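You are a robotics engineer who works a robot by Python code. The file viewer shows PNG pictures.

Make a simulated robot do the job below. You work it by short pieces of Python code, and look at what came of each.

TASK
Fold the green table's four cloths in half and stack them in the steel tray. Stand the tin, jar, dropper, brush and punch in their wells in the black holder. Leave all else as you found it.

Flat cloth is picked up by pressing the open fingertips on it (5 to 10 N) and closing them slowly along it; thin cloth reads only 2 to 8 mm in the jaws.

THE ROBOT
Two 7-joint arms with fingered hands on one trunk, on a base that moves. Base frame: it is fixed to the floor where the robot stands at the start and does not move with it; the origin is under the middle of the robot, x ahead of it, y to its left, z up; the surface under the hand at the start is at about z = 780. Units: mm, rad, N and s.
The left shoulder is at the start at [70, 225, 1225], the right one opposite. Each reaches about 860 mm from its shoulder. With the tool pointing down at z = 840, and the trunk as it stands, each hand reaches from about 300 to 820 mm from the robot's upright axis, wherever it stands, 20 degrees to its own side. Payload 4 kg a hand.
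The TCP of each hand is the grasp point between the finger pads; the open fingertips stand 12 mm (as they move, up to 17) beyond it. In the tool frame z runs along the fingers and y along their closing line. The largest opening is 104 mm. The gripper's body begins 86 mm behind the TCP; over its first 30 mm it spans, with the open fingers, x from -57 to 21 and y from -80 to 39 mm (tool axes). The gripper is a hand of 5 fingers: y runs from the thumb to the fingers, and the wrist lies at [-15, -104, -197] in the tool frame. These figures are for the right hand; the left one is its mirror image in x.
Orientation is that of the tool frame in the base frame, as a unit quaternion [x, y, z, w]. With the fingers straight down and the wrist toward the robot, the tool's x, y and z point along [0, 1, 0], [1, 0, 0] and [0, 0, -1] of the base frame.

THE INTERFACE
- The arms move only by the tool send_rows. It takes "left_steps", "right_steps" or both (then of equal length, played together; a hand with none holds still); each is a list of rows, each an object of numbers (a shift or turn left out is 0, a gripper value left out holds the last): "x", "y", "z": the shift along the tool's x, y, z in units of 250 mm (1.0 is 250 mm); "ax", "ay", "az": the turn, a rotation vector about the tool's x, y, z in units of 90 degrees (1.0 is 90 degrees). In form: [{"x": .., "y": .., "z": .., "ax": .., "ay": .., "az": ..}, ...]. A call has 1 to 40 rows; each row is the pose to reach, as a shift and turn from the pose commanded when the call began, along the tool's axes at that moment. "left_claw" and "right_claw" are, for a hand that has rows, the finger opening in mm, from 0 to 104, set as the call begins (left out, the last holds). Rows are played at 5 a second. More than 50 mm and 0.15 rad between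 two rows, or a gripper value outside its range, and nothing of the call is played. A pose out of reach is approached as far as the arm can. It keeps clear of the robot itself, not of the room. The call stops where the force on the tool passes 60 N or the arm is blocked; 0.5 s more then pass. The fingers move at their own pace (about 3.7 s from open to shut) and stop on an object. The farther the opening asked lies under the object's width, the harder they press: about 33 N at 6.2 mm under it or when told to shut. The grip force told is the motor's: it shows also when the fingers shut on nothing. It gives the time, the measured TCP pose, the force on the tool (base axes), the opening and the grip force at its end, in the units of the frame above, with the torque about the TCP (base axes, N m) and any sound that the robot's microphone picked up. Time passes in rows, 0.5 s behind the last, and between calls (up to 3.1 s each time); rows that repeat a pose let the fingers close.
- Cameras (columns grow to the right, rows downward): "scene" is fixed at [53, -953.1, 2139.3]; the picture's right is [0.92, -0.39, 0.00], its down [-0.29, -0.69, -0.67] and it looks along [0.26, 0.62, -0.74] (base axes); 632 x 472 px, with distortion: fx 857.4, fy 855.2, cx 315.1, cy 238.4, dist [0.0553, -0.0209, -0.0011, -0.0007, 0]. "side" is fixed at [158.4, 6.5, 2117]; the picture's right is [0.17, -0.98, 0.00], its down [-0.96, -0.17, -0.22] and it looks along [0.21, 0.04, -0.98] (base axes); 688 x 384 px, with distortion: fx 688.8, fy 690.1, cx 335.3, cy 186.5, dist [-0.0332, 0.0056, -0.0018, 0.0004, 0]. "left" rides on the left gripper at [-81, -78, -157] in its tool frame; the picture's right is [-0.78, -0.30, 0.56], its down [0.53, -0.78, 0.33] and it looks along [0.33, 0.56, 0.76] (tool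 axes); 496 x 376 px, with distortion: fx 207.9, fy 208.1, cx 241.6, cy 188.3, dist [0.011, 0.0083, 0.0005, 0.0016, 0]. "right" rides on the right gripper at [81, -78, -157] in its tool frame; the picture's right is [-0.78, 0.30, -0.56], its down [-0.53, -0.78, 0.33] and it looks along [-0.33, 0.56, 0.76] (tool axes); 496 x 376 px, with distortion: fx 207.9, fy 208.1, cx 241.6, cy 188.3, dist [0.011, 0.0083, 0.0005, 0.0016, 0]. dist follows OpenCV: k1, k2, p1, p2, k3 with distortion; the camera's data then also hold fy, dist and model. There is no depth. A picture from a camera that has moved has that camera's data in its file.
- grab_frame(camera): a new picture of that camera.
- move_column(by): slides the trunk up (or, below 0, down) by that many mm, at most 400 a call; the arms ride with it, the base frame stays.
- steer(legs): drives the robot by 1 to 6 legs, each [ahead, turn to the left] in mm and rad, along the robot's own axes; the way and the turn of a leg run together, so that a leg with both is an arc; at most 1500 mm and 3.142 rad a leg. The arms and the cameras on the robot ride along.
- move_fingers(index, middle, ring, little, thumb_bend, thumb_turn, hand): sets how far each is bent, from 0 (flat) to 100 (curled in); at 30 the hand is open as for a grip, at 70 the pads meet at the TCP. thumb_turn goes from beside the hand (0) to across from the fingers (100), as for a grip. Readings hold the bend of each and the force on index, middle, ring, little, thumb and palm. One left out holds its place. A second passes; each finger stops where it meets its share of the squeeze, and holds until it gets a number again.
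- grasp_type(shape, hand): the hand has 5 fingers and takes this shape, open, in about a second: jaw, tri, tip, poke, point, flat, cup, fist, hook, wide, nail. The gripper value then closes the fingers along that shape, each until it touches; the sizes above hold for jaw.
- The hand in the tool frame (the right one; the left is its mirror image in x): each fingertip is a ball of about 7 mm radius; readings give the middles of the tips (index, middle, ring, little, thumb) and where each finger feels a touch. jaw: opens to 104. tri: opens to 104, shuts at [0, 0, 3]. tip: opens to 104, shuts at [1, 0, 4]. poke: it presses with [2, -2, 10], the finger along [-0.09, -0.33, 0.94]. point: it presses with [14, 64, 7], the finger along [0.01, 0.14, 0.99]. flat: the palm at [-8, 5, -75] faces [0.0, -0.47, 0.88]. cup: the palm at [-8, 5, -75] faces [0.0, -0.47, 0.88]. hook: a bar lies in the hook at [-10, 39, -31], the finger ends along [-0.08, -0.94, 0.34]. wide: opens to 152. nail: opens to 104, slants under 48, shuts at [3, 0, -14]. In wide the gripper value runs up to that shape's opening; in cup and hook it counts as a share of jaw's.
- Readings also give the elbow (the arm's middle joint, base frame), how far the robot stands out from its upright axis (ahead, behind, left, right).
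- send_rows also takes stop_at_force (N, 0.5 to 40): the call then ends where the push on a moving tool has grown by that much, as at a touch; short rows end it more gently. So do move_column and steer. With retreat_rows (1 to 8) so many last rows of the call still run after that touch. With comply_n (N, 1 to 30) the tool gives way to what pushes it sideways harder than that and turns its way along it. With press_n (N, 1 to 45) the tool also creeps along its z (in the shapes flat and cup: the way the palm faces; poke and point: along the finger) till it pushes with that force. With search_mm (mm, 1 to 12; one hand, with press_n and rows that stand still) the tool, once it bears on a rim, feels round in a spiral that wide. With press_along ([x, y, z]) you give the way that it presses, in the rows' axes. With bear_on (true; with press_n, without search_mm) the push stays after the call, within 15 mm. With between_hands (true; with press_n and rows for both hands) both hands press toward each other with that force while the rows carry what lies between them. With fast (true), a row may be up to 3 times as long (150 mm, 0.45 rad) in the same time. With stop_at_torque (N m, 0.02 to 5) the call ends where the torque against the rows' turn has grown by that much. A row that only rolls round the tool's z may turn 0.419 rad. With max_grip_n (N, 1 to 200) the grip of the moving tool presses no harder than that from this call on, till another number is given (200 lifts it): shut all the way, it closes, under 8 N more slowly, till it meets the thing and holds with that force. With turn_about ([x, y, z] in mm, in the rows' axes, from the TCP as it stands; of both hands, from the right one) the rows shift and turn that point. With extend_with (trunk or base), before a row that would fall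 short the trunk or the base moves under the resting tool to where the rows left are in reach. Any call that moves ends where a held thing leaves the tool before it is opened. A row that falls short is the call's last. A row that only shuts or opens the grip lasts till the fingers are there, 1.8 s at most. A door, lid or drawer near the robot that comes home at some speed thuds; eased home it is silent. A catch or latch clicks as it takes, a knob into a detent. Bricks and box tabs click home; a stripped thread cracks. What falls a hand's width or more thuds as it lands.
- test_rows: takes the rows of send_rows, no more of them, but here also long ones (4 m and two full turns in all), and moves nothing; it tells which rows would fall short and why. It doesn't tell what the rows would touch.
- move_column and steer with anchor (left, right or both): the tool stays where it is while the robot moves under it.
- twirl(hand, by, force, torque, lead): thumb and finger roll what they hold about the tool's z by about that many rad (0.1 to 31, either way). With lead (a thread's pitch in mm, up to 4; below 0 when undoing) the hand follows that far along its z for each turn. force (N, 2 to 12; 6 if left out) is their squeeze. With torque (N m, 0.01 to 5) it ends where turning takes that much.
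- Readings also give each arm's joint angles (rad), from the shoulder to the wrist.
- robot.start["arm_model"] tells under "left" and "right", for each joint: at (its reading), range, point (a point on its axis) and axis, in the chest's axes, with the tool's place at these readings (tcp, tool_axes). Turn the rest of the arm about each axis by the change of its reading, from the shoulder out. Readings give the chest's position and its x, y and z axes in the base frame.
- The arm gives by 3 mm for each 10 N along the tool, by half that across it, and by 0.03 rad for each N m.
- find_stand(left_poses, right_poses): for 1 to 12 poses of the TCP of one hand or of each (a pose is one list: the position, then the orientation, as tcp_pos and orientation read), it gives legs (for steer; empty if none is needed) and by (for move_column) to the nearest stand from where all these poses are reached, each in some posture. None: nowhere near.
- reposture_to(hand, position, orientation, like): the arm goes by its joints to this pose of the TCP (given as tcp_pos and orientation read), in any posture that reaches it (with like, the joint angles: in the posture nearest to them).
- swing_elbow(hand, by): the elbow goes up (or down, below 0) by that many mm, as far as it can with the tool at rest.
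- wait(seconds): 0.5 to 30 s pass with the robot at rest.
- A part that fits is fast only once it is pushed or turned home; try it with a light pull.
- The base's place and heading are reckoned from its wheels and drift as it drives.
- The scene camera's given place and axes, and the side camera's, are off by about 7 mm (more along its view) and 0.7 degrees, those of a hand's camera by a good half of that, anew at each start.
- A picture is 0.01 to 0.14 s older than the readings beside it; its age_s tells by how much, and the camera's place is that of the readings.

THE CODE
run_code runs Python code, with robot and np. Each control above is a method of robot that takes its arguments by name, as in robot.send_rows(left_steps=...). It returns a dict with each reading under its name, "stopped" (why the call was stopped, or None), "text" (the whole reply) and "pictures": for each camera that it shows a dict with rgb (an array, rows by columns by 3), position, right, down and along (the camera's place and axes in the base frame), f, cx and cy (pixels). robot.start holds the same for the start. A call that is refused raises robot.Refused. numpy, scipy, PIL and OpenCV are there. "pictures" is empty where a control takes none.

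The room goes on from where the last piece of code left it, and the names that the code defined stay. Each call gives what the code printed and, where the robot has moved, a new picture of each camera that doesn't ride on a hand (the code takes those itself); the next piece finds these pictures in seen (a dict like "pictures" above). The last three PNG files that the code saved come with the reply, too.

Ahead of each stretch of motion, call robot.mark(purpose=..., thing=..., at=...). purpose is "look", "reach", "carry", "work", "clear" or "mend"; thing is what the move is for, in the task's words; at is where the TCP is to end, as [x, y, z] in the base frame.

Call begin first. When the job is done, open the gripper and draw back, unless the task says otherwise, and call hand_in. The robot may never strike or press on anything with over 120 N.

Request:
begin()

```text
The code runs in /workdir/runs/start0.
clock: 0.0
left_tcp_pos: [452.6, 430.5, 964.2]
left_orientation: [0.707, 0.707, 0.0, -0.001]
left_wrist_force: [0.0, 0.0, 0.0]
left_moment: [0.0, 0.0, 0.0]
left_finger_gap: 103.6
left_grip_force: 0.0
left_shape: jaw
left_bend: [30.0, 30.0, 30.0, 30.0, 30.0, 97.0]
left_finger forces: [0.0, 0.0, 0.0, 0.0, 0.0, 0.0]
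left_fingertips: [[-6.2, 57.0, 2.9], [10.3, 59.3, 3.7], [28.2, 60.0, -0.7], [42.9, 56.5, -19.0], [-0.9, -58.1, 2.7]]
left_joint angles: [-0.028, 0.817, 0.377, 2.073, 0.864, -1.506, 0.131]
left_elbow: [82.0, 471.0, 1004.0]
right_tcp_pos: [498.3, -103.3, 989.7]
right_orientation: [0.706, 0.708, 0.001, 0.001]
right_wrist_force: [0.0, 0.0, 0.0]
right_moment: [0.0, 0.0, 0.0]
right_finger_gap: 103.6
right_grip_force: 0.0
right_shape: jaw
right_bend: [30.0, 30.0, 30.0, 30.0, 30.0, 97.0]
right_finger forces: [0.0, 0.0, 0.1, 0.1, 0.1, 0.0]
right_fingertips: [[6.0, 58.6, 2.9], [-11.3, 59.2, 3.7], [-28.6, 58.8, 0.5], [-43.4, 56.0, -20.0], [0.6, -59.0, 2.2]]
right_joint angles: [1.087, 0.642, -1.157, 2.142, -2.484, 1.688, -1.899]
right_elbow: [317.0, -408.0, 1104.0]
trunk travel left (down, up): [-720.0, 220.0]
robot x, y, heading: [0.8, 0.0, 0.004]
stands out: [570.0, 270.0, 540.0, 480.0]
chest position: [0.2, 0.1, 1224.5]
chest axes: [[1.0, 0.0, -0.0001], [0.0, 1.0, -0.0001], [0.0001, 0.0001, 1.0]]
at 0 s; pictures: scene, side
```

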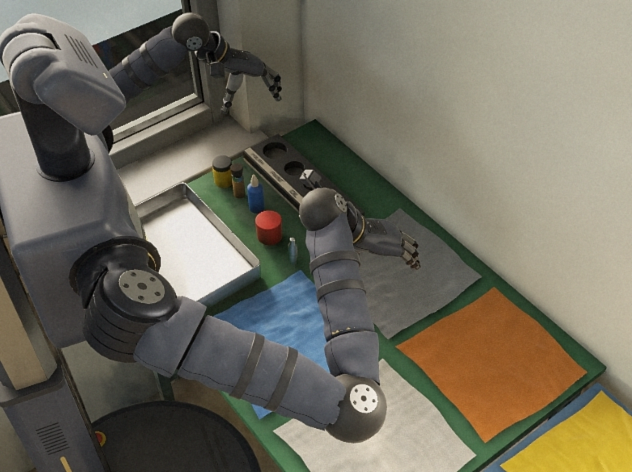

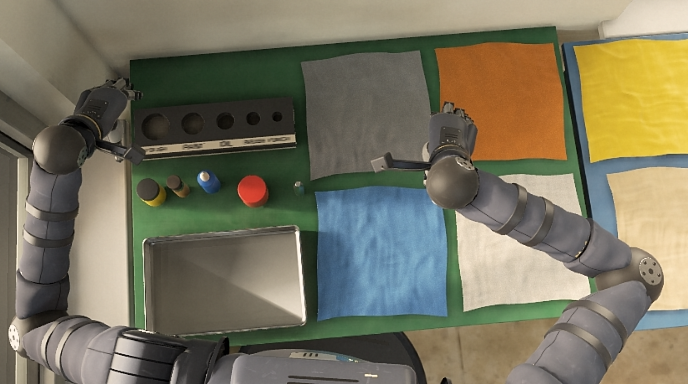

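```python
import numpy as np, cv2
from PIL import Image
print(robot.start.keys())
for k,v in robot.start['pictures'].items():
    print(k,{a:(b if a!='rgb' else b.shape) for a,b in v.items()})
print(robot.start['arm_model'])
def save(p,name,s=2,box=None):
    im=p['rgb']
    if box: im=im[box[1]:box[3],box[0]:box[2]]
    Image.fromarray(im).resize((int(im.shape[1]*s),int(im.shape[0]*s)),Image.LANCZOS).save(name)
P={}
for c in ['scene','side','left','right']:
    r=robot.grab_frame(camera=c)
    P[c]=r['pictures'][c]
    print(c,{a:(b if a!='rgb' else b.shape) for a,b in P[c].items()})
save(P['side'],'side.png',2.5);save(P['left'],'left.png',2.5);save(P['right'],'right.png',2.5)
```

```text
dict_keys(['stopped', 'text', 'clock', 'left_tcp_pos', 'left_orientation', 'left_wrist_force', 'left_moment', 'left_finger_gap', 'left_grip_force', 'left_shape', 'left_bend', 'left_finger forces', 'left_fingertips', 'left_joint angles', 'left_elbow', 'right_tcp_pos', 'right_orientation', 'right_wrist_force', 'right_moment', 'right_finger_gap', 'right_grip_force', 'right_shape', 'right_bend', 'right_finger forces', 'right_fingertips', 'right_joint angles', 'right_elbow', 'trunk travel left (down, up)', 'robot x, y, heading', 'stands out', 'chest position', 'chest axes', 'pictures', 'arm_model'])
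scene {'position': array([  53. , -953.1, 2139.3]), 'right': array([ 0.9222, -0.3866,  0.    ]), 'down': array([-0.2872, -0.685 , -0.6695]), 'along': array([ 0.2589,  0.6174, -0.7428]), 'f': 857.4, 'cx': 315.1, 'cy': 238.4, 'fy': 855.2, 'dist': array([ 0.0553, -0.0209, -0.0011, -0.0007,  0.    ]), 'model': 'radial', 'age_s': 0.071, 'rgb': (472, 632, 3)}
right {'position': array([ 420. ,  -22.5, 1146.6]), 'right': array([ 0.2956, -0.7765,  0.5565]), 'down': array([-0.7757, -0.5351, -0.3345]), 'along': array([ 0.5575, -0.3328, -0.7605]), 'f': 207.9, 'cx': 241.6, 'cy': 188.3, 'fy': 208.1, 'dist': array([0.011 , 0.0083, 0.0005, 0.0016, 0.    ]), 'model': 'radial', 'age_s': 0.037, 'rgb': (376, 496, 3)}
left {'position': array([ 373.8,  348.8, 1121.5]), 'right': array([-0.2978, -0.7746, -0.5579]), 'down': array([-0.7771,  0.5362, -0.3295]), 'along': array([ 0.5544,  0.3354, -0.7617]), 'f': 207.9, 'cx': 241.6, 'cy': 188.3, 'fy': 208.1, 'dist': array([0.011 , 0.0083, 0.0005, 0.0016, 0.    ]), 'model': 'radial', 'age_s': 0.029, 'rgb': (376, 496, 3)}
side {'position': array([ 158.4,    6.5, 2117. ]), 'right': array([ 0.1733, -0.9849,  0.    ]), 'down': array([-0.9615, -0.1691, -0.2168]), 'along': array([ 0.2135,  0.0376, -0.9762]), 'f': 688.8, 'cx': 335.3, 'cy': 186.5, 'fy': 690.1, 'dist': array([-0.0332,  0.0056, -0.0018,  0.0004,  0.    ]), 'model': 'radial', 'age_s': 0.119, 'rgb': (384, 688, 3)}
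{'left': {'at': [-0.02845, 0.81681, 0.37664, 2.07415, 0.86394, -1.50587, 0.13073], 'range': [[-1.15192, 2.96706], [-0.40143, 2.56563], [-2.56563, 2.56563], [0.03491, 2.51327], [-2.86234, 2.86234], [-2.00713, 2.00713], [-3.00197, 3.00197]], 'point': [[69.8, 154.9, 0.1], [69.8, 224.9, 0.1], [67.9, 297.0, -67.6], [82.2, 470.5, -220.9], [173.2, 472.7, -176.8], [348.2, 445.0, -62.6], [381.2, 445.1, -106.6]], 'axis': [[0.0, -1.0, -0.0001], [0.9996, 0.0, -0.0283], [0.0194, -0.729, 0.6842], [0.3484, -0.6365, -0.6881], [-0.8302, 0.1312, -0.5418], [-0.1046, -0.9913, -0.0797], [-0.6002, -0.001, 0.7999]], 'slides': [False, False, False, False, False, False, False], 'tcp': [452.3, 430.3, -260.1], 'tool_axes': [[0.0004, 1.0, 0.0015], [1.0, -0.0004, -0.002], [-0.002, 0.0015, -1.0]]}, 'right': {'at': [1.08682, 0.64228, -1.1575, 2.141, -2.48343, 1.68704, -1.89822], 'range': [[-1.15192, 2.96706], [-0.40143, 2.56563], [-2.56563, 2.56563], [0.03491, 2.51327], [-2.86234, 2.86234], [-2.00713, 2.00713], [-3.00197, 3.00197]], 'point': [[69.8, -155.1, 0.1], [69.8, -225.1, 0.1], [140.0, -284.4, -36.8], [317.2, -408.1, -120.9], [354.6, -317.0, -97.7], [393.2, -118.7, -37.6], [426.4, -118.6, -81.4]], 'axis': [[0.0, -1.0, -0.0001], [-0.4652, 0.0001, -0.8852], [0.7088, -0.599, -0.3726], [0.2131, -0.3216, 0.9226], [0.1835, 0.9406, 0.2856], [-0.7556, 0.3207, -0.5711], [0.6033, 0.0012, -0.7975]], 'slides': [False, False, False, False, False, False, False], 'tcp': [498.0, -103.5, -234.6], 'tool_axes': [[-0.0015, 1.0, 0.0003], [1.0, 0.0015, 0.0018], [0.0018, 0.0003, -1.0]]}}
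scene {'position': array([  53. , -953.1, 2139.3]), 'right': array([ 0.9222, -0.3866,  0.    ]), 'down': array([-0.2872, -0.685 , -0.6695]), 'along': array([ 0.2589,  0.6174, -0.7428]), 'f': 857.4, 'cx': 315.1, 'cy': 238.4, 'fy': 855.2, 'dist': array([ 0.0553, -0.0209, -0.0011, -0.0007,  0.    ]), 'model': 'radial', 'age_s': 0.071, 'rgb': (472, 632, 3)}
side {'position': array([ 158.4,    6.5, 2117. ]), 'right': array([ 0.1733, -0.9849,  0.    ]), 'down': array([-0.9615, -0.1691, -0.2168]), 'along': array([ 0.2135,  0.0376, -0.9762]), 'f': 688.8, 'cx': 335.3, 'cy': 186.5, 'fy': 690.1, 'dist': array([-0.0332,  0.0056, -0.0018,  0.0004,  0.    ]), 'model': 'radial', 'age_s': 0.119, 'rgb': (384, 688, 3)}
left {'position': array([ 373.8,  348.8, 1121.5]), 'right': array([-0.2978, -0.7746, -0.5579]), 'down': array([-0.7771,  0.5362, -0.3295]), 'along': array([ 0.5544,  0.3354, -0.7617]), 'f': 207.9, 'cx': 241.6, 'cy': 188.3, 'fy': 208.1, 'dist': array([0.011 , 0.0083, 0.0005, 0.0016, 0.    ]), 'model': 'radial', 'age_s': 0.029, 'rgb': (376, 496, 3)}
right {'position': array([ 420. ,  -22.5, 1146.6]), 'right': array([ 0.2956, -0.7765,  0.5565]), 'down': array([-0.7757, -0.5351, -0.3345]), 'along': array([ 0.5575, -0.3328, -0.7605]), 'f': 207.9, 'cx': 241.6, 'cy': 188.3, 'fy': 208.1, 'dist': array([0.011 , 0.0083, 0.0005, 0.0016, 0.    ]), 'model': 'radial', 'age_s': 0.037, 'rgb': (376, 496, 3)}
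at 0 s; pictures: side.png, left.png, right.png
```

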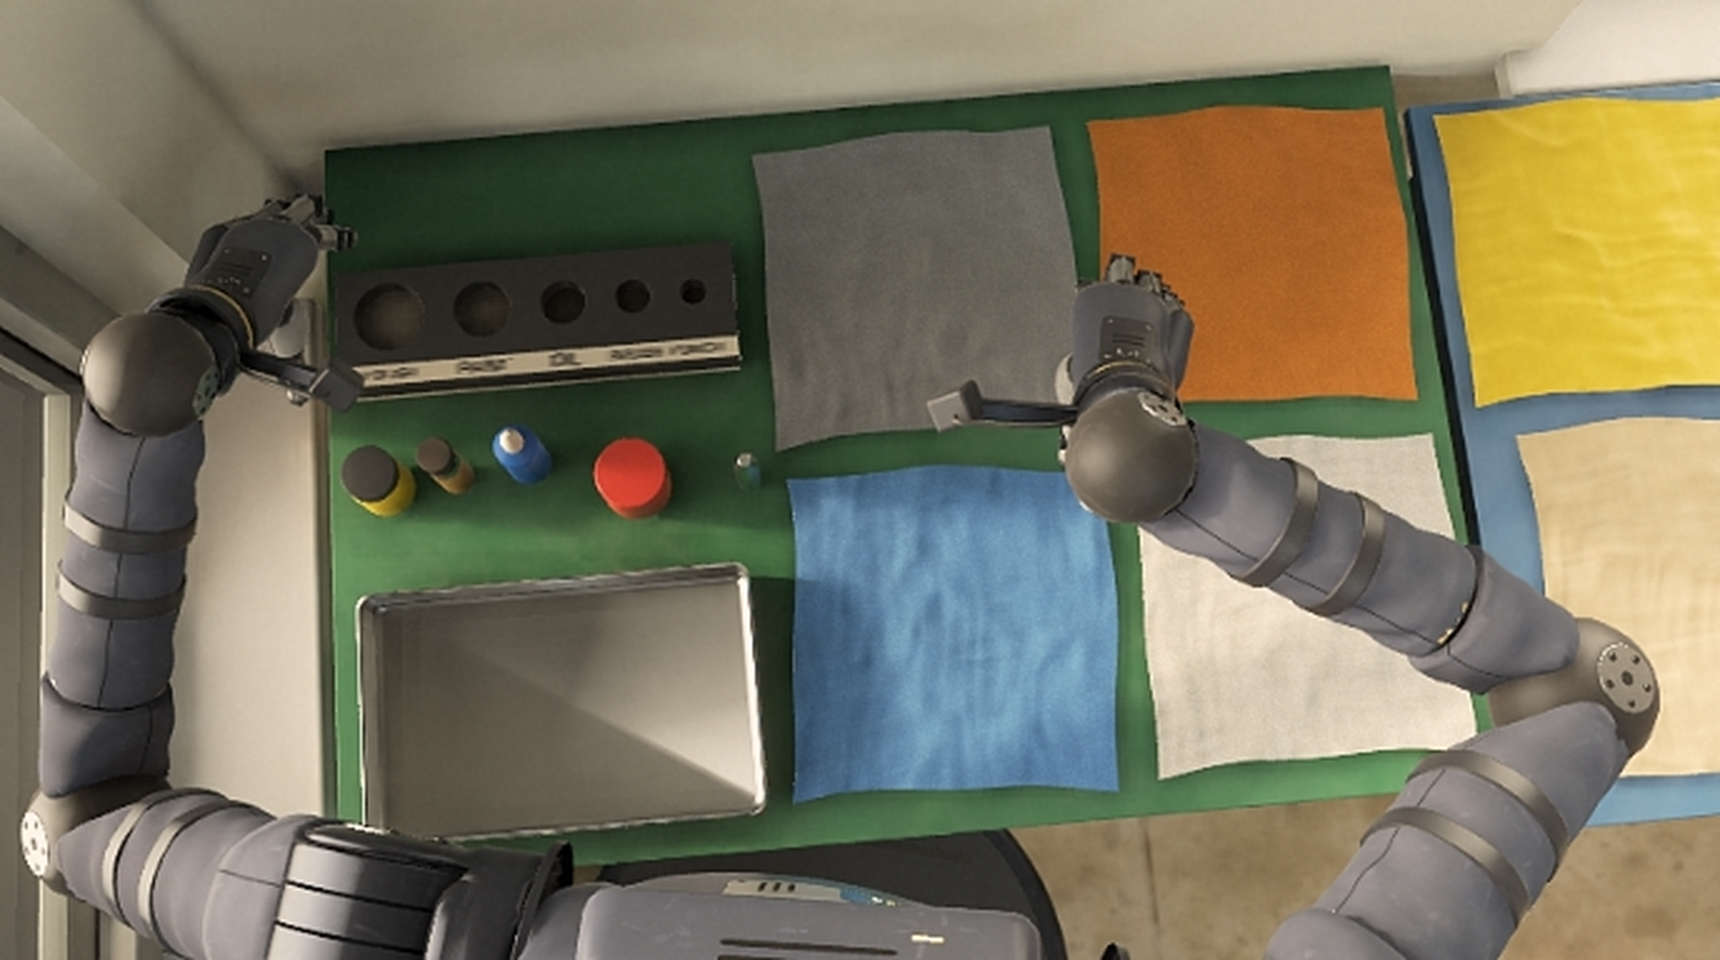

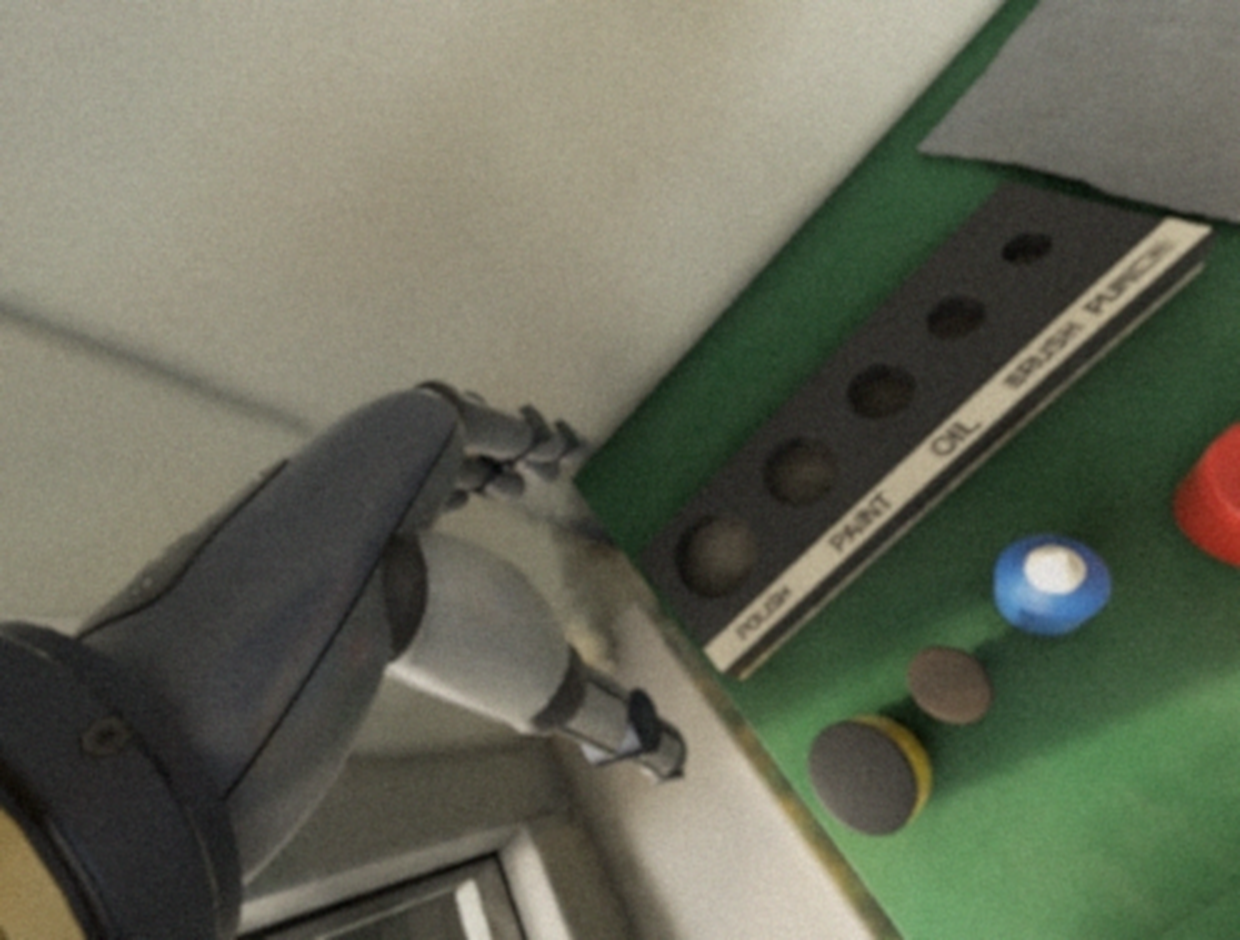

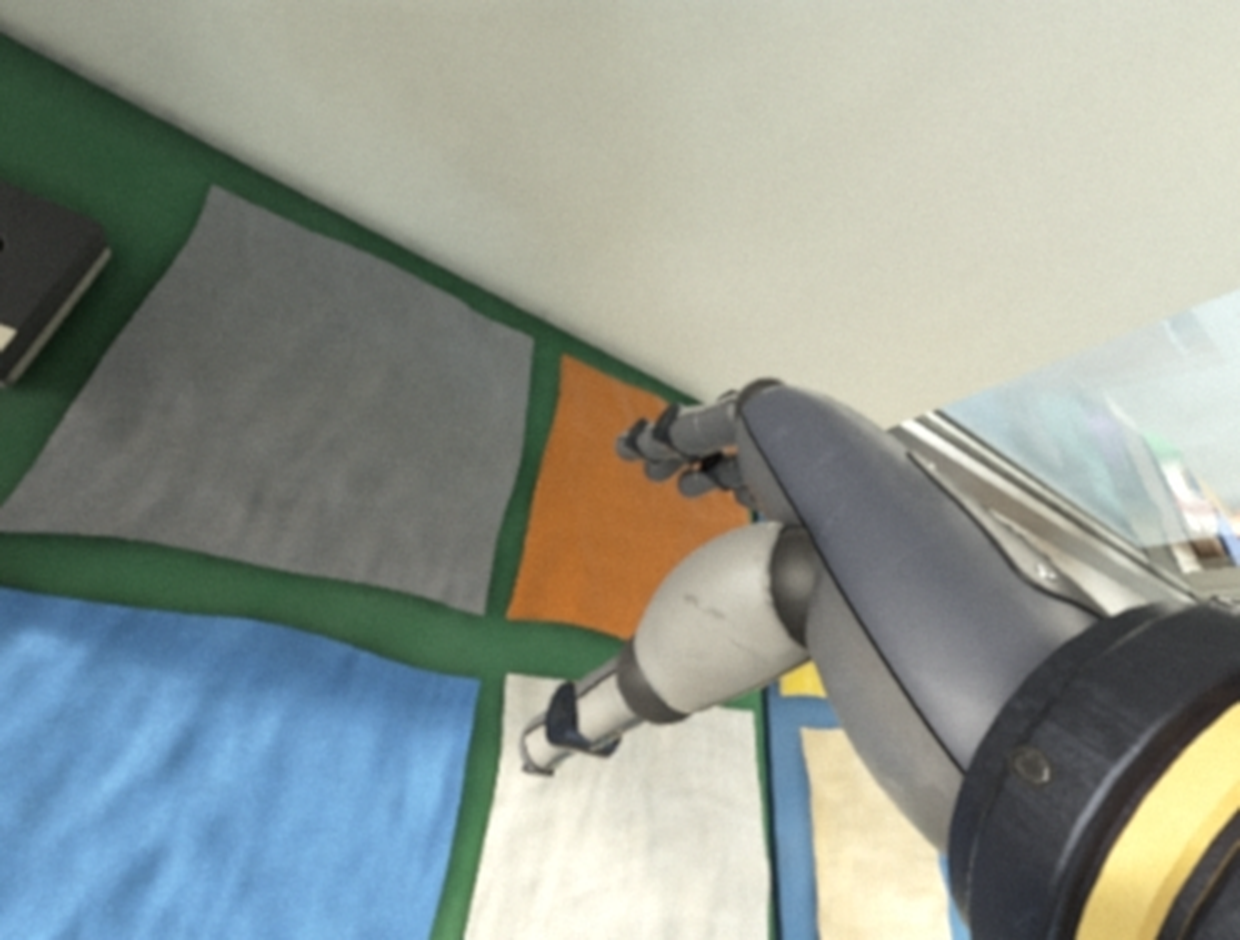

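```python
save(P['scene'],'a.png',7,(180,110,380,300));save(P['side'],'b.png',7,(120,80,330,240));save(P['scene'],'c.png',2.5)
```

```text
at 0 s; pictures: a.png, b.png, c.png
```

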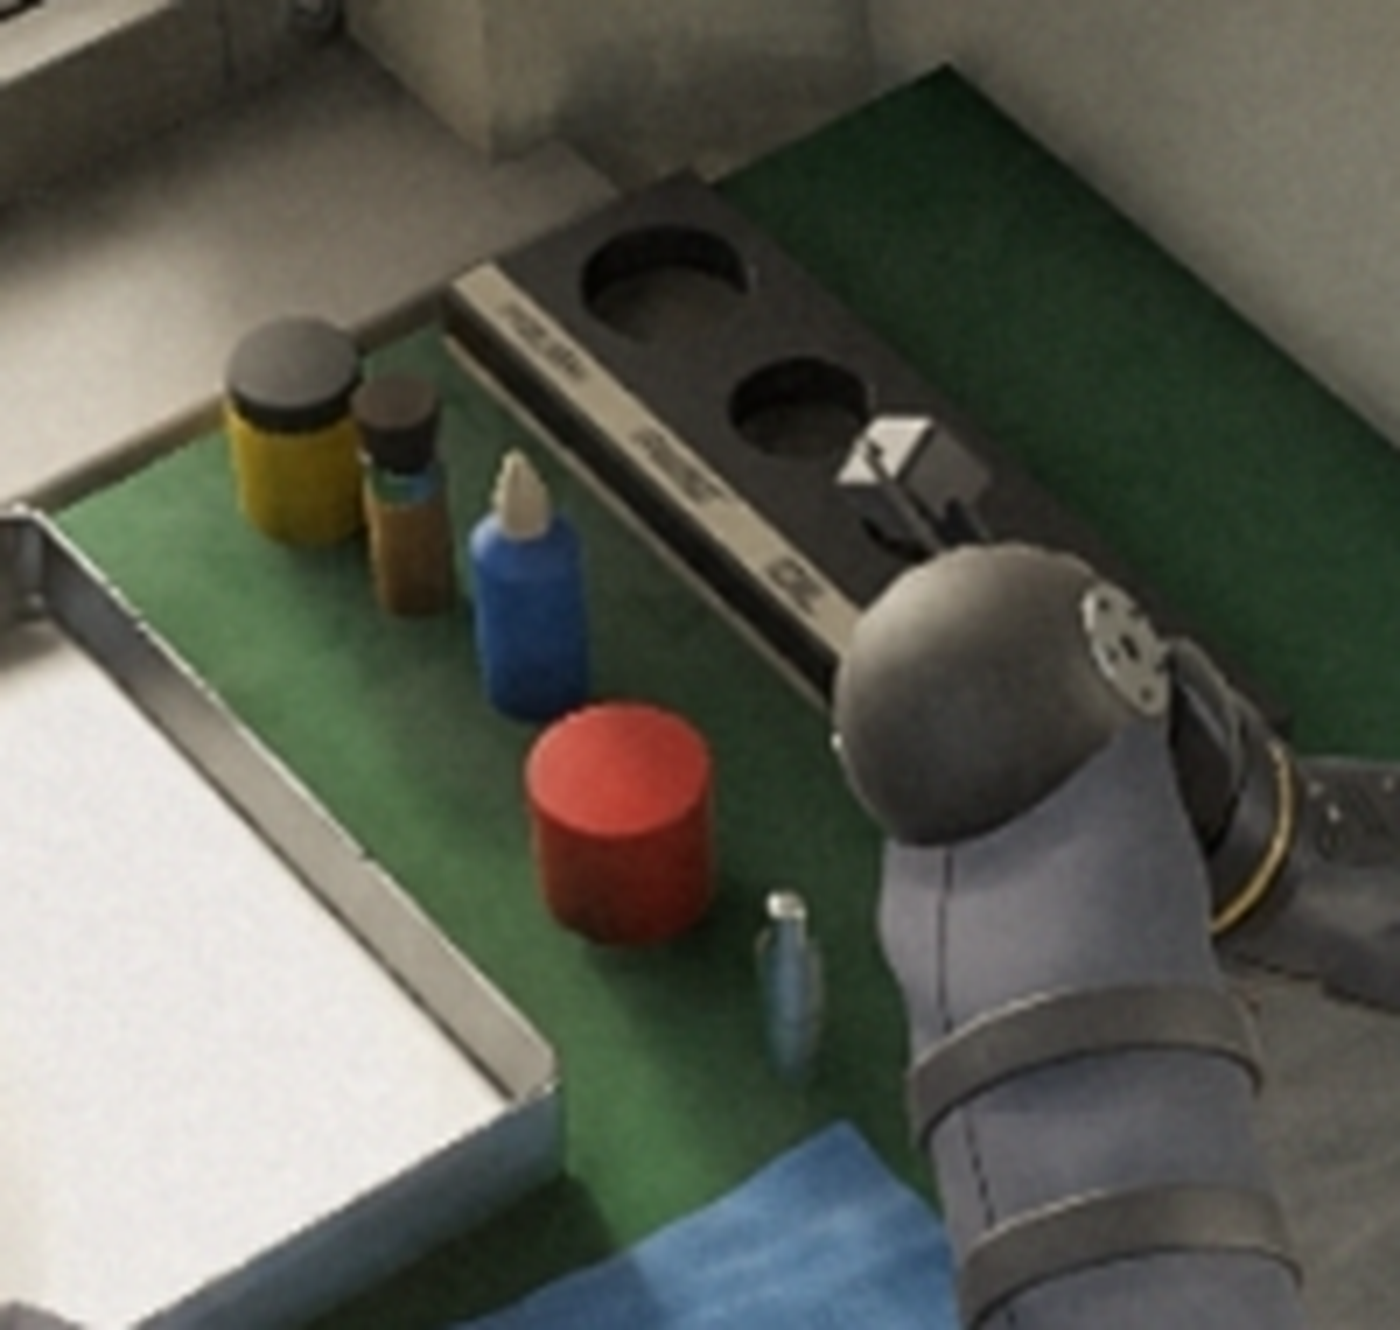

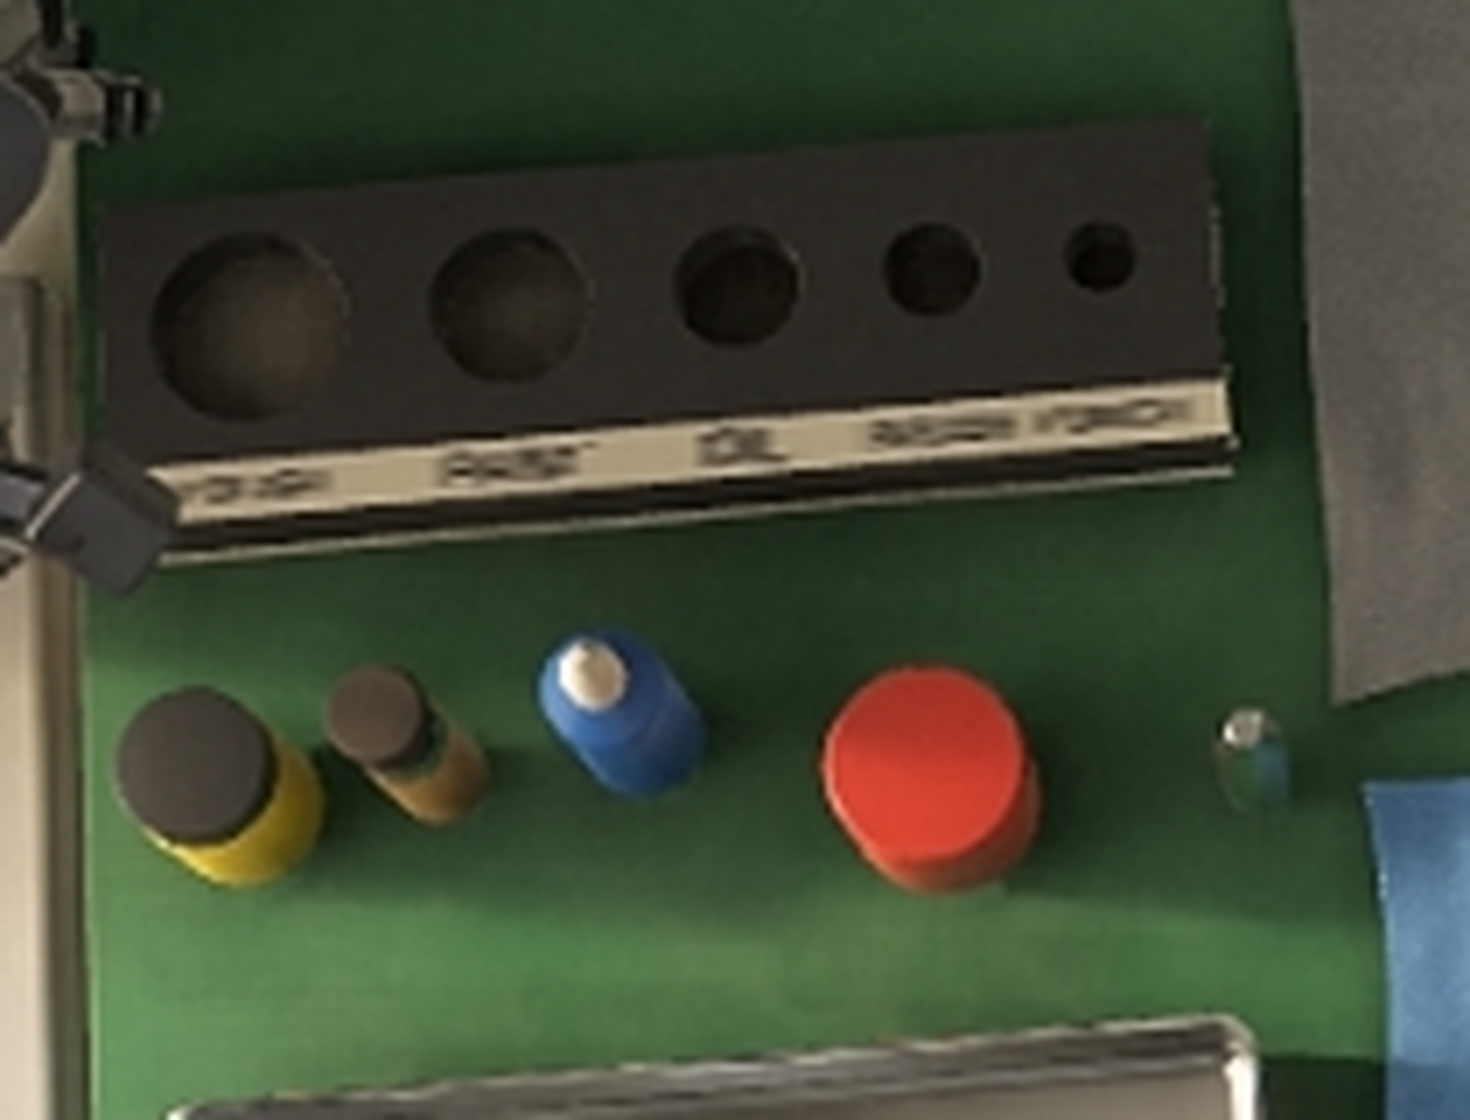

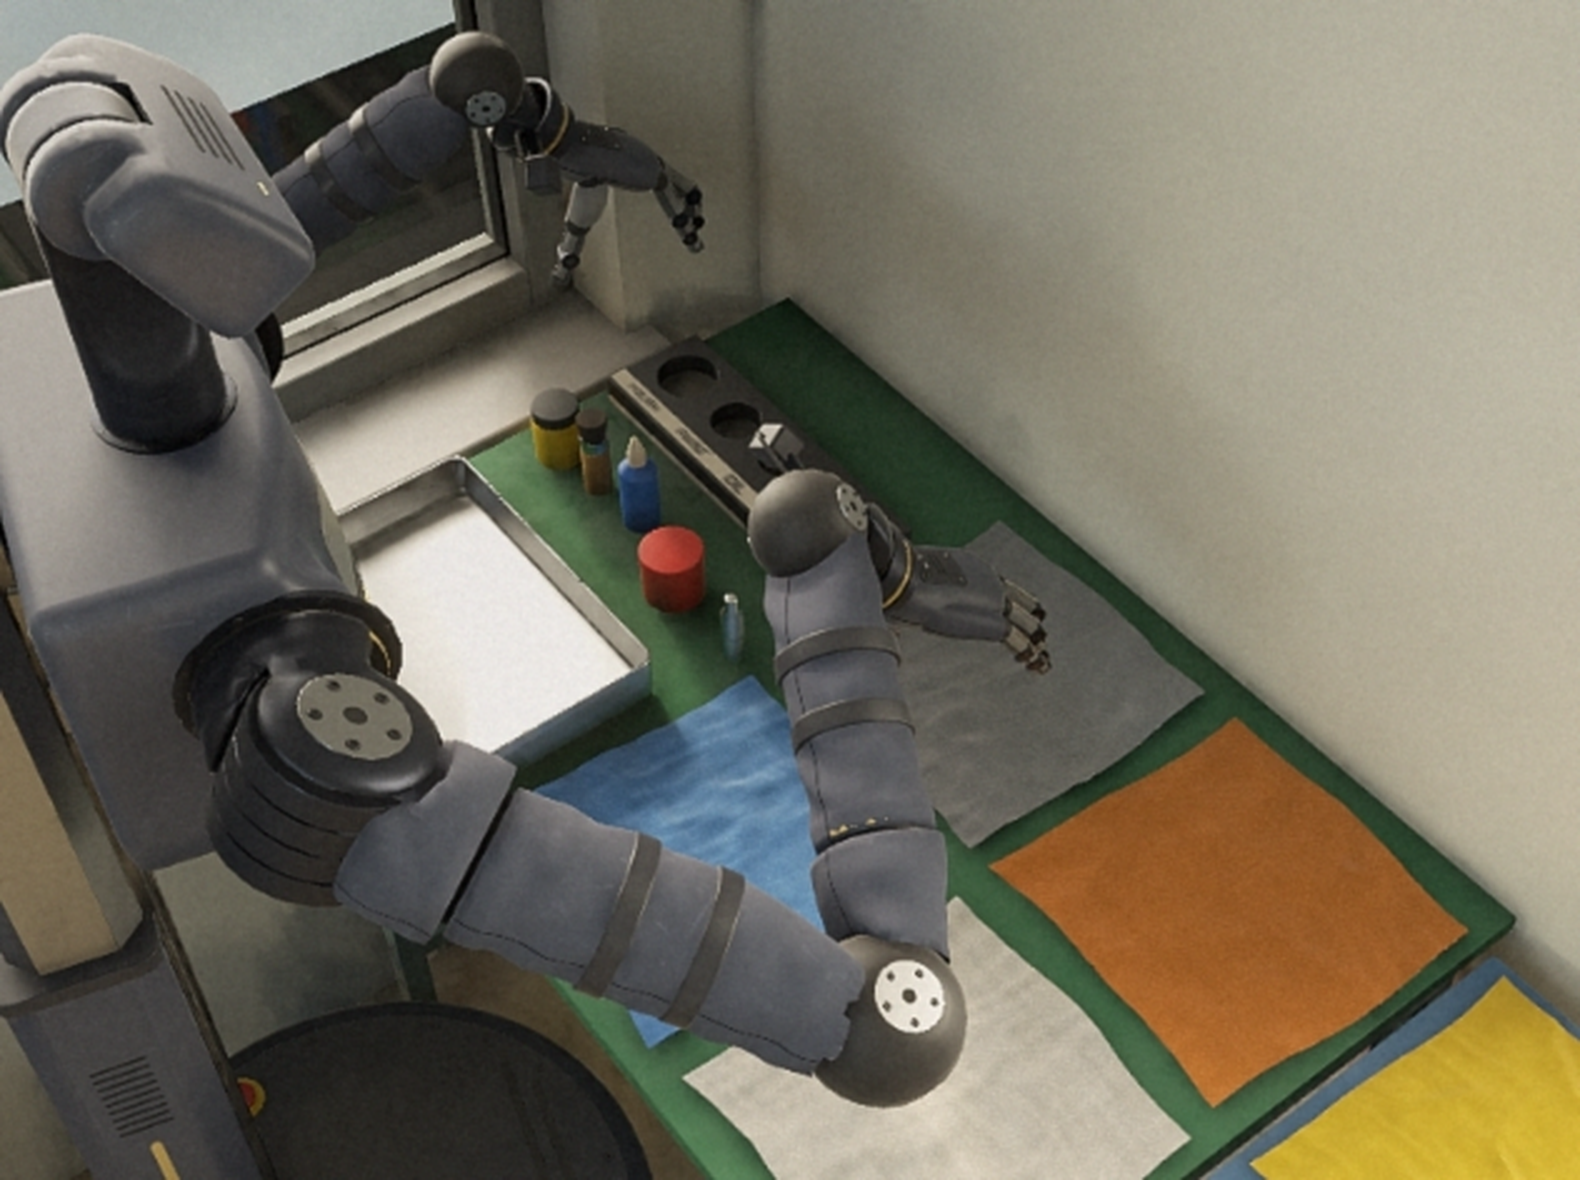

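```python
from scipy.spatial.transform import Rotation as Ro
from scipy.optimize import least_squares
np.set_printoptions(precision=1,suppress=True,linewidth=160)
def camRt(p,d=None):
    R=np.array([p['right'],p['down'],p['along']]).T
    U,_,Vt=np.linalg.svd(R);R=U@Vt
    t=np.array(p['position'],float)
    if d is not None:
        t=t+R@d[:3]; R=R@Ro.from_rotvec(d[3:]).as_matrix()
    return R,t
def Kof(p): return np.array([[p['f'],0,p['cx']],[0,p['fy'],p['cy']],[0,0,1.]])
def proj(p,X,d=None):
    R,t=camRt(p,d);X=np.atleast_2d(np.array(X,float));Xc=(X-t)@R
    x=Xc[:,0]/Xc[:,2];y=Xc[:,1]/Xc[:,2];k1,k2,p1,p2,k3=p['dist'];r2=x*x+y*y
    s=1+k1*r2+k2*r2*r2+k3*r2**3
    xd=x*s+2*p1*x*y+p2*(r2+2*x*x);yd=y*s+p1*(r2+2*y*y)+2*p2*x*y
    return np.stack([p['f']*xd+p['cx'],p['fy']*yd+p['cy']],1)
def ray(p,uv,d=None):
    R,t=camRt(p,d)
    n=cv2.undistortPoints(np.array(uv,float).reshape(-1,1,2),Kof(p),np.array(p['dist'])).reshape(-1,2)
    v=np.c_[n,np.ones(len(n))]@R.T
    return t,v
def onz(p,uv,z,d=None):
    t,v=ray(p,uv,d);return (t+v*((z-t[2])/v[:,2])[:,None]).squeeze()
def px(u,v,s=2.5,o=(0,0)): return ((u+.5)/s-.5+o[0],(v+.5)/s-.5+o[1])
sa=lambda u,v:px(u,v,7,(180,110)); sb=lambda u,v:px(u,v,7,(120,80))
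obs={
'tFL':dict(side=px(326,150),scene=sa(947,63),left=px(575,478)),
'tFR':dict(side=px(1389,66),scene=px(1516,919)),
'gFL':dict(side=px(752,156),scene=px(1000,520),right=px(212,185),left=px(918,151)),
'gFR':dict(side=px(1050,127),scene=px(1204,692),right=px(534,339)),
'gNR':dict(scene=px(971,848),right=px(485,614)),
'gNL':dict(side=px(779,451),right=px(-4,530)),
'oFL':dict(side=px(1087,122),scene=px(1236,717),right=px(563,354)),
'oFR':dict(side=px(1384,108),scene=px(1468,932)),
'oNR':dict(side=px(1417,400),scene=px(1213,1107)),
'oNL':dict(scene=px(989,866),right=px(508,618)),
'bFL':dict(side=px(788,480),scene=px(751,675)),
'bNR':dict(side=px(1118,791),scene=px(649,1048)),
'bNL':dict(side=px(794,803)),
'bFR':dict(right=px(479,680)),
'wFL':dict(scene=px(957,897),right=px(506,674)),
'wFR':dict(side=px(1433,434),scene=px(1190,1138),right=px(753,712)),
'wNL':dict(side=px(1160,779),scene=px(683,1078)),
'W1':dict(side=sb(250,325),scene=sa(665,285),left=px(717,555)),
'W2':dict(side=sb(510,305),scene=sa(801,408),left=px(800,471)),
'W3':dict(side=sb(738,286),left=px(882,391)),
'W4':dict(side=sb(932,270),left=px(956,317)),
'W5':dict(side=sb(1101,257),left=px(1027,248)),
'Jar':dict(side=sb(196,765),scene=sa(293,362),left=px(863,777)),
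'Brush':dict(side=sb(376,713),scene=sa(395,402),left=px(949,685)),
'Tin':dict(side=sb(925,762),scene=sa(618,768)),
'Punch':dict(side=sb(1243,727),scene=sa(786,903)),
'Drop':dict(side=sb(583,652),scene=sa(515,455)),
'LabR':dict(side=sb(1228,378),left=px(1170,218)),
'LabL':dict(scene=sa(452,286),left=px(705,652)),
}
cams=['scene','side','left','right']
def BA(obs,zprior=(780,3)):
    names=list(obs)
    X0=[]
    for n in names:
        c=list(obs[n])[0];X0.append(onz(P[c],obs[n][c],780 if n[0].islower() else 830))
    def f(x):
        D=x[:24].reshape(4,6);zt=x[24];X=x[25:].reshape(-1,3);r=[]
        for i,n in enumerate(names):
            for c,uv in obs[n].items():
                r+=list((proj(P[c],X[i],D[cams.index(c)])[0]-uv)/0.6)
            if n[0].islower(): r.append((X[i,2]-zt-(0 if n[0]=='t' else 1.5))/0.7)
        for i,c in enumerate(cams):
            s=1 if i<2 else 0.55
            r+=list(D[i,:3]/(np.array([4,4,7])*s))+list(D[i,3:]/(0.008*s))
        r.append((zt-zprior[0])/zprior[1])
        return np.array(r)
    s=least_squares(f,np.r_[np.zeros(24),780,np.ravel(X0)],loss='soft_l1',x_scale='jac')
    D=dict(zip(cams,s.x[:24].reshape(4,6)));X=dict(zip(names,s.x[25:].reshape(-1,3)))
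    return D,s.x[24],X,s
D,zt,X,s=BA(obs)
print(zt,s.cost)
for c in cams: print(c,D[c][:3],np.degrees(D[c][3:]).round(2).tolist())
for n in X: print(n,X[n],{c:(proj(P[c],X[n],D[c])[0]-uv).round(1).tolist() for c,uv in obs[n].items()})
def ortho(p,d,z=781,xr=(100,800),yr=(-560,520),s=1.5,grid=True):
    xs=np.arange(xr[1],xr[0],-1/s);ys=np.arange(yr[1],yr[0],-1/s)
    YY,XX=np.meshgrid(ys,xs);pts=np.c_[XX.ravel(),YY.ravel(),np.full(XX.size,z)]
    uv=proj(p,pts,d).astype(np.float32)
    R,t=camRt(p,d);Xc=(pts-t)@R;bad=(Xc[:,2]<=0)|(np.hypot(Xc[:,0],Xc[:,1])>2*Xc[:,2]);uv[bad]=-100
    im=cv2.remap(p['rgb'],uv[:,0].reshape(XX.shape),uv[:,1].reshape(XX.shape),cv2.INTER_CUBIC)
    im=np.ascontiguousarray(im)
    if grid:
        st=50 if s<3 else 20
        for x in range(int(np.ceil(xr[0]/st))*st,int(xr[1]),st):
            r=int(round((xr[1]-x)*s));cv2.putText(im,str(x),(2,r+4),0,0.4,(255,255,0),1)
            for y in range(int(np.ceil(yr[0]/st))*st,int(yr[1]),st):
                c=int(round((yr[1]-y)*s));cv2.drawMarker(im,(c,r),(255,0,255),0,5,1)
        for y in range(int(np.ceil(yr[0]/st))*st,int(yr[1]),st):
            cv2.putText(im,str(y),(int((yr[1]-y)*s)-14,12),0,0.4,(255,255,0),1)
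    return im
Image.fromarray(ortho(P['side'],D['side'])).save('a.png')
Image.fromarray(ortho(P['scene'],D['scene'])).save('b.png')
```

```text
781.4202229626011 22.58384613262507
scene [-1.9  0.8 -5.5] [-0.49, -0.85, -0.06]
side [-0.4  1.2 -2.8] [-0.07, -0.04, -0.24]
left [ 2.  -1.8  1.7] [0.04, -0.01, 0.22]
right [-2.3 -1.2 -1.1] [0.01, -0.1, -0.22]
tFL [636.4 526.3 781.3] {'side': [0.3, 0.2], 'scene': [-0.1, -0.0], 'left': [-0.6, -0.2]}
tFR [ 868.9 -337.   781.2] {'side': [0.5, 0.2], 'scene': [-0.0, -0.6]}
gFL [694.4 177.1 783.1] {'side': [-0.3, -0.6], 'scene': [-0.2, -0.0], 'right': [0.1, 0.4], 'left': [0.1, 0.2]}
gFR [762.8 -62.1 783.2] {'side': [-0.3, -0.1], 'scene': [0.3, 0.3], 'right': [-0.4, 0.3]}
gNR [ 521.8 -129.8  783.2] {'scene': [0.2, 0.8], 'right': [-0.6, -0.2]}
gNL [452.5 106.4 782.8] {'side': [0.9, -0.3], 'right': [-0.2, 0.0]}
oFL [772.9 -93.  782.8] {'side': [0.3, -0.1], 'scene': [-0.4, -0.0], 'right': [0.1, -0.3]}
oFR [ 828.8 -335.2  782.9] {'side': [-0.1, 0.4], 'scene': [0.3, -0.1]}
oNR [ 583.7 -389.3  782.9] {'side': [0.1, -0.0], 'scene': [-0.1, -0.0]}
oNL [ 527.5 -148.1  782.9] {'scene': [-0.1, 0.1], 'right': [0.1, -0.1]}
bFL [429.5  96.8 783. ] {'side': [-0.1, -0.0], 'scene': [0.1, 0.1]}
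bNR [ 235.8 -196.2  783. ] {'side': [-0.0, -0.2], 'scene': [-0.1, 0.1]}
bNL [182.9  46.  782.9] {'side': [-0.0, -0.0]}
bFR [ 481.5 -146.6  782.9] {'right': [-0.0, 0.0]}
wFL [ 492.9 -163.7  782.8] {'scene': [-0.4, -0.1], 'right': [0.3, -0.1]}
wFR [ 557.5 -404.2  782.9] {'side': [-0.4, 0.1], 'scene': [0.1, 0.1], 'right': [0.3, -0.1]}
wNL [ 250.3 -227.2  782.8] {'side': [0.2, -0.0], 'scene': [-0.1, -0.2]}
W1 [499.3 433.2 804.9] {'side': [0.2, 0.3], 'scene': [-0.1, 0.1], 'left': [-0.3, -0.1]}
W2 [519.1 361.6 805.3] {'side': [0.0, -0.1], 'scene': [-0.1, 0.1], 'left': [0.0, 0.0]}
W3 [535.2 298.1 807.5] {'side': [0.0, 0.0], 'left': [-0.0, -0.0]}
W4 [550.1 244.8 807.8] {'side': [-0.1, -0.3], 'left': [0.1, 0.1]}
W5 [562.8 198.3 807.7] {'side': [-0.1, -0.4], 'left': [0.2, 0.1]}
Jar [366.  407.8 841.2] {'side': [-0.3, 0.1], 'scene': [-0.4, -0.0], 'left': [0.1, -0.3]}
Brush [384.7 356.7 861.9] {'side': [-0.2, 0.3], 'scene': [-0.2, 0.0], 'left': [-0.0, -0.3]}
Tin [404.5 213.9 829.9] {'side': [-0.0, 0.1], 'scene': [0.1, -0.0]}
Punch [425.7 128.2 849.1] {'side': [-0.0, 0.1], 'scene': [0.1, -0.0]}
Drop [407.  300.8 881.4] {'side': [-0.1, 0.4], 'scene': [0.5, -0.1]}
LabR [533.6 155.6 807.5] {'side': [-0.0, -0.2], 'left': [0.1, 0.1]}
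LabL [451.9 472.7 788.8] {'scene': [5.6, -0.2], 'left': [0.1, 0.5]}
at 0 s; pictures: a.png, b.png
```

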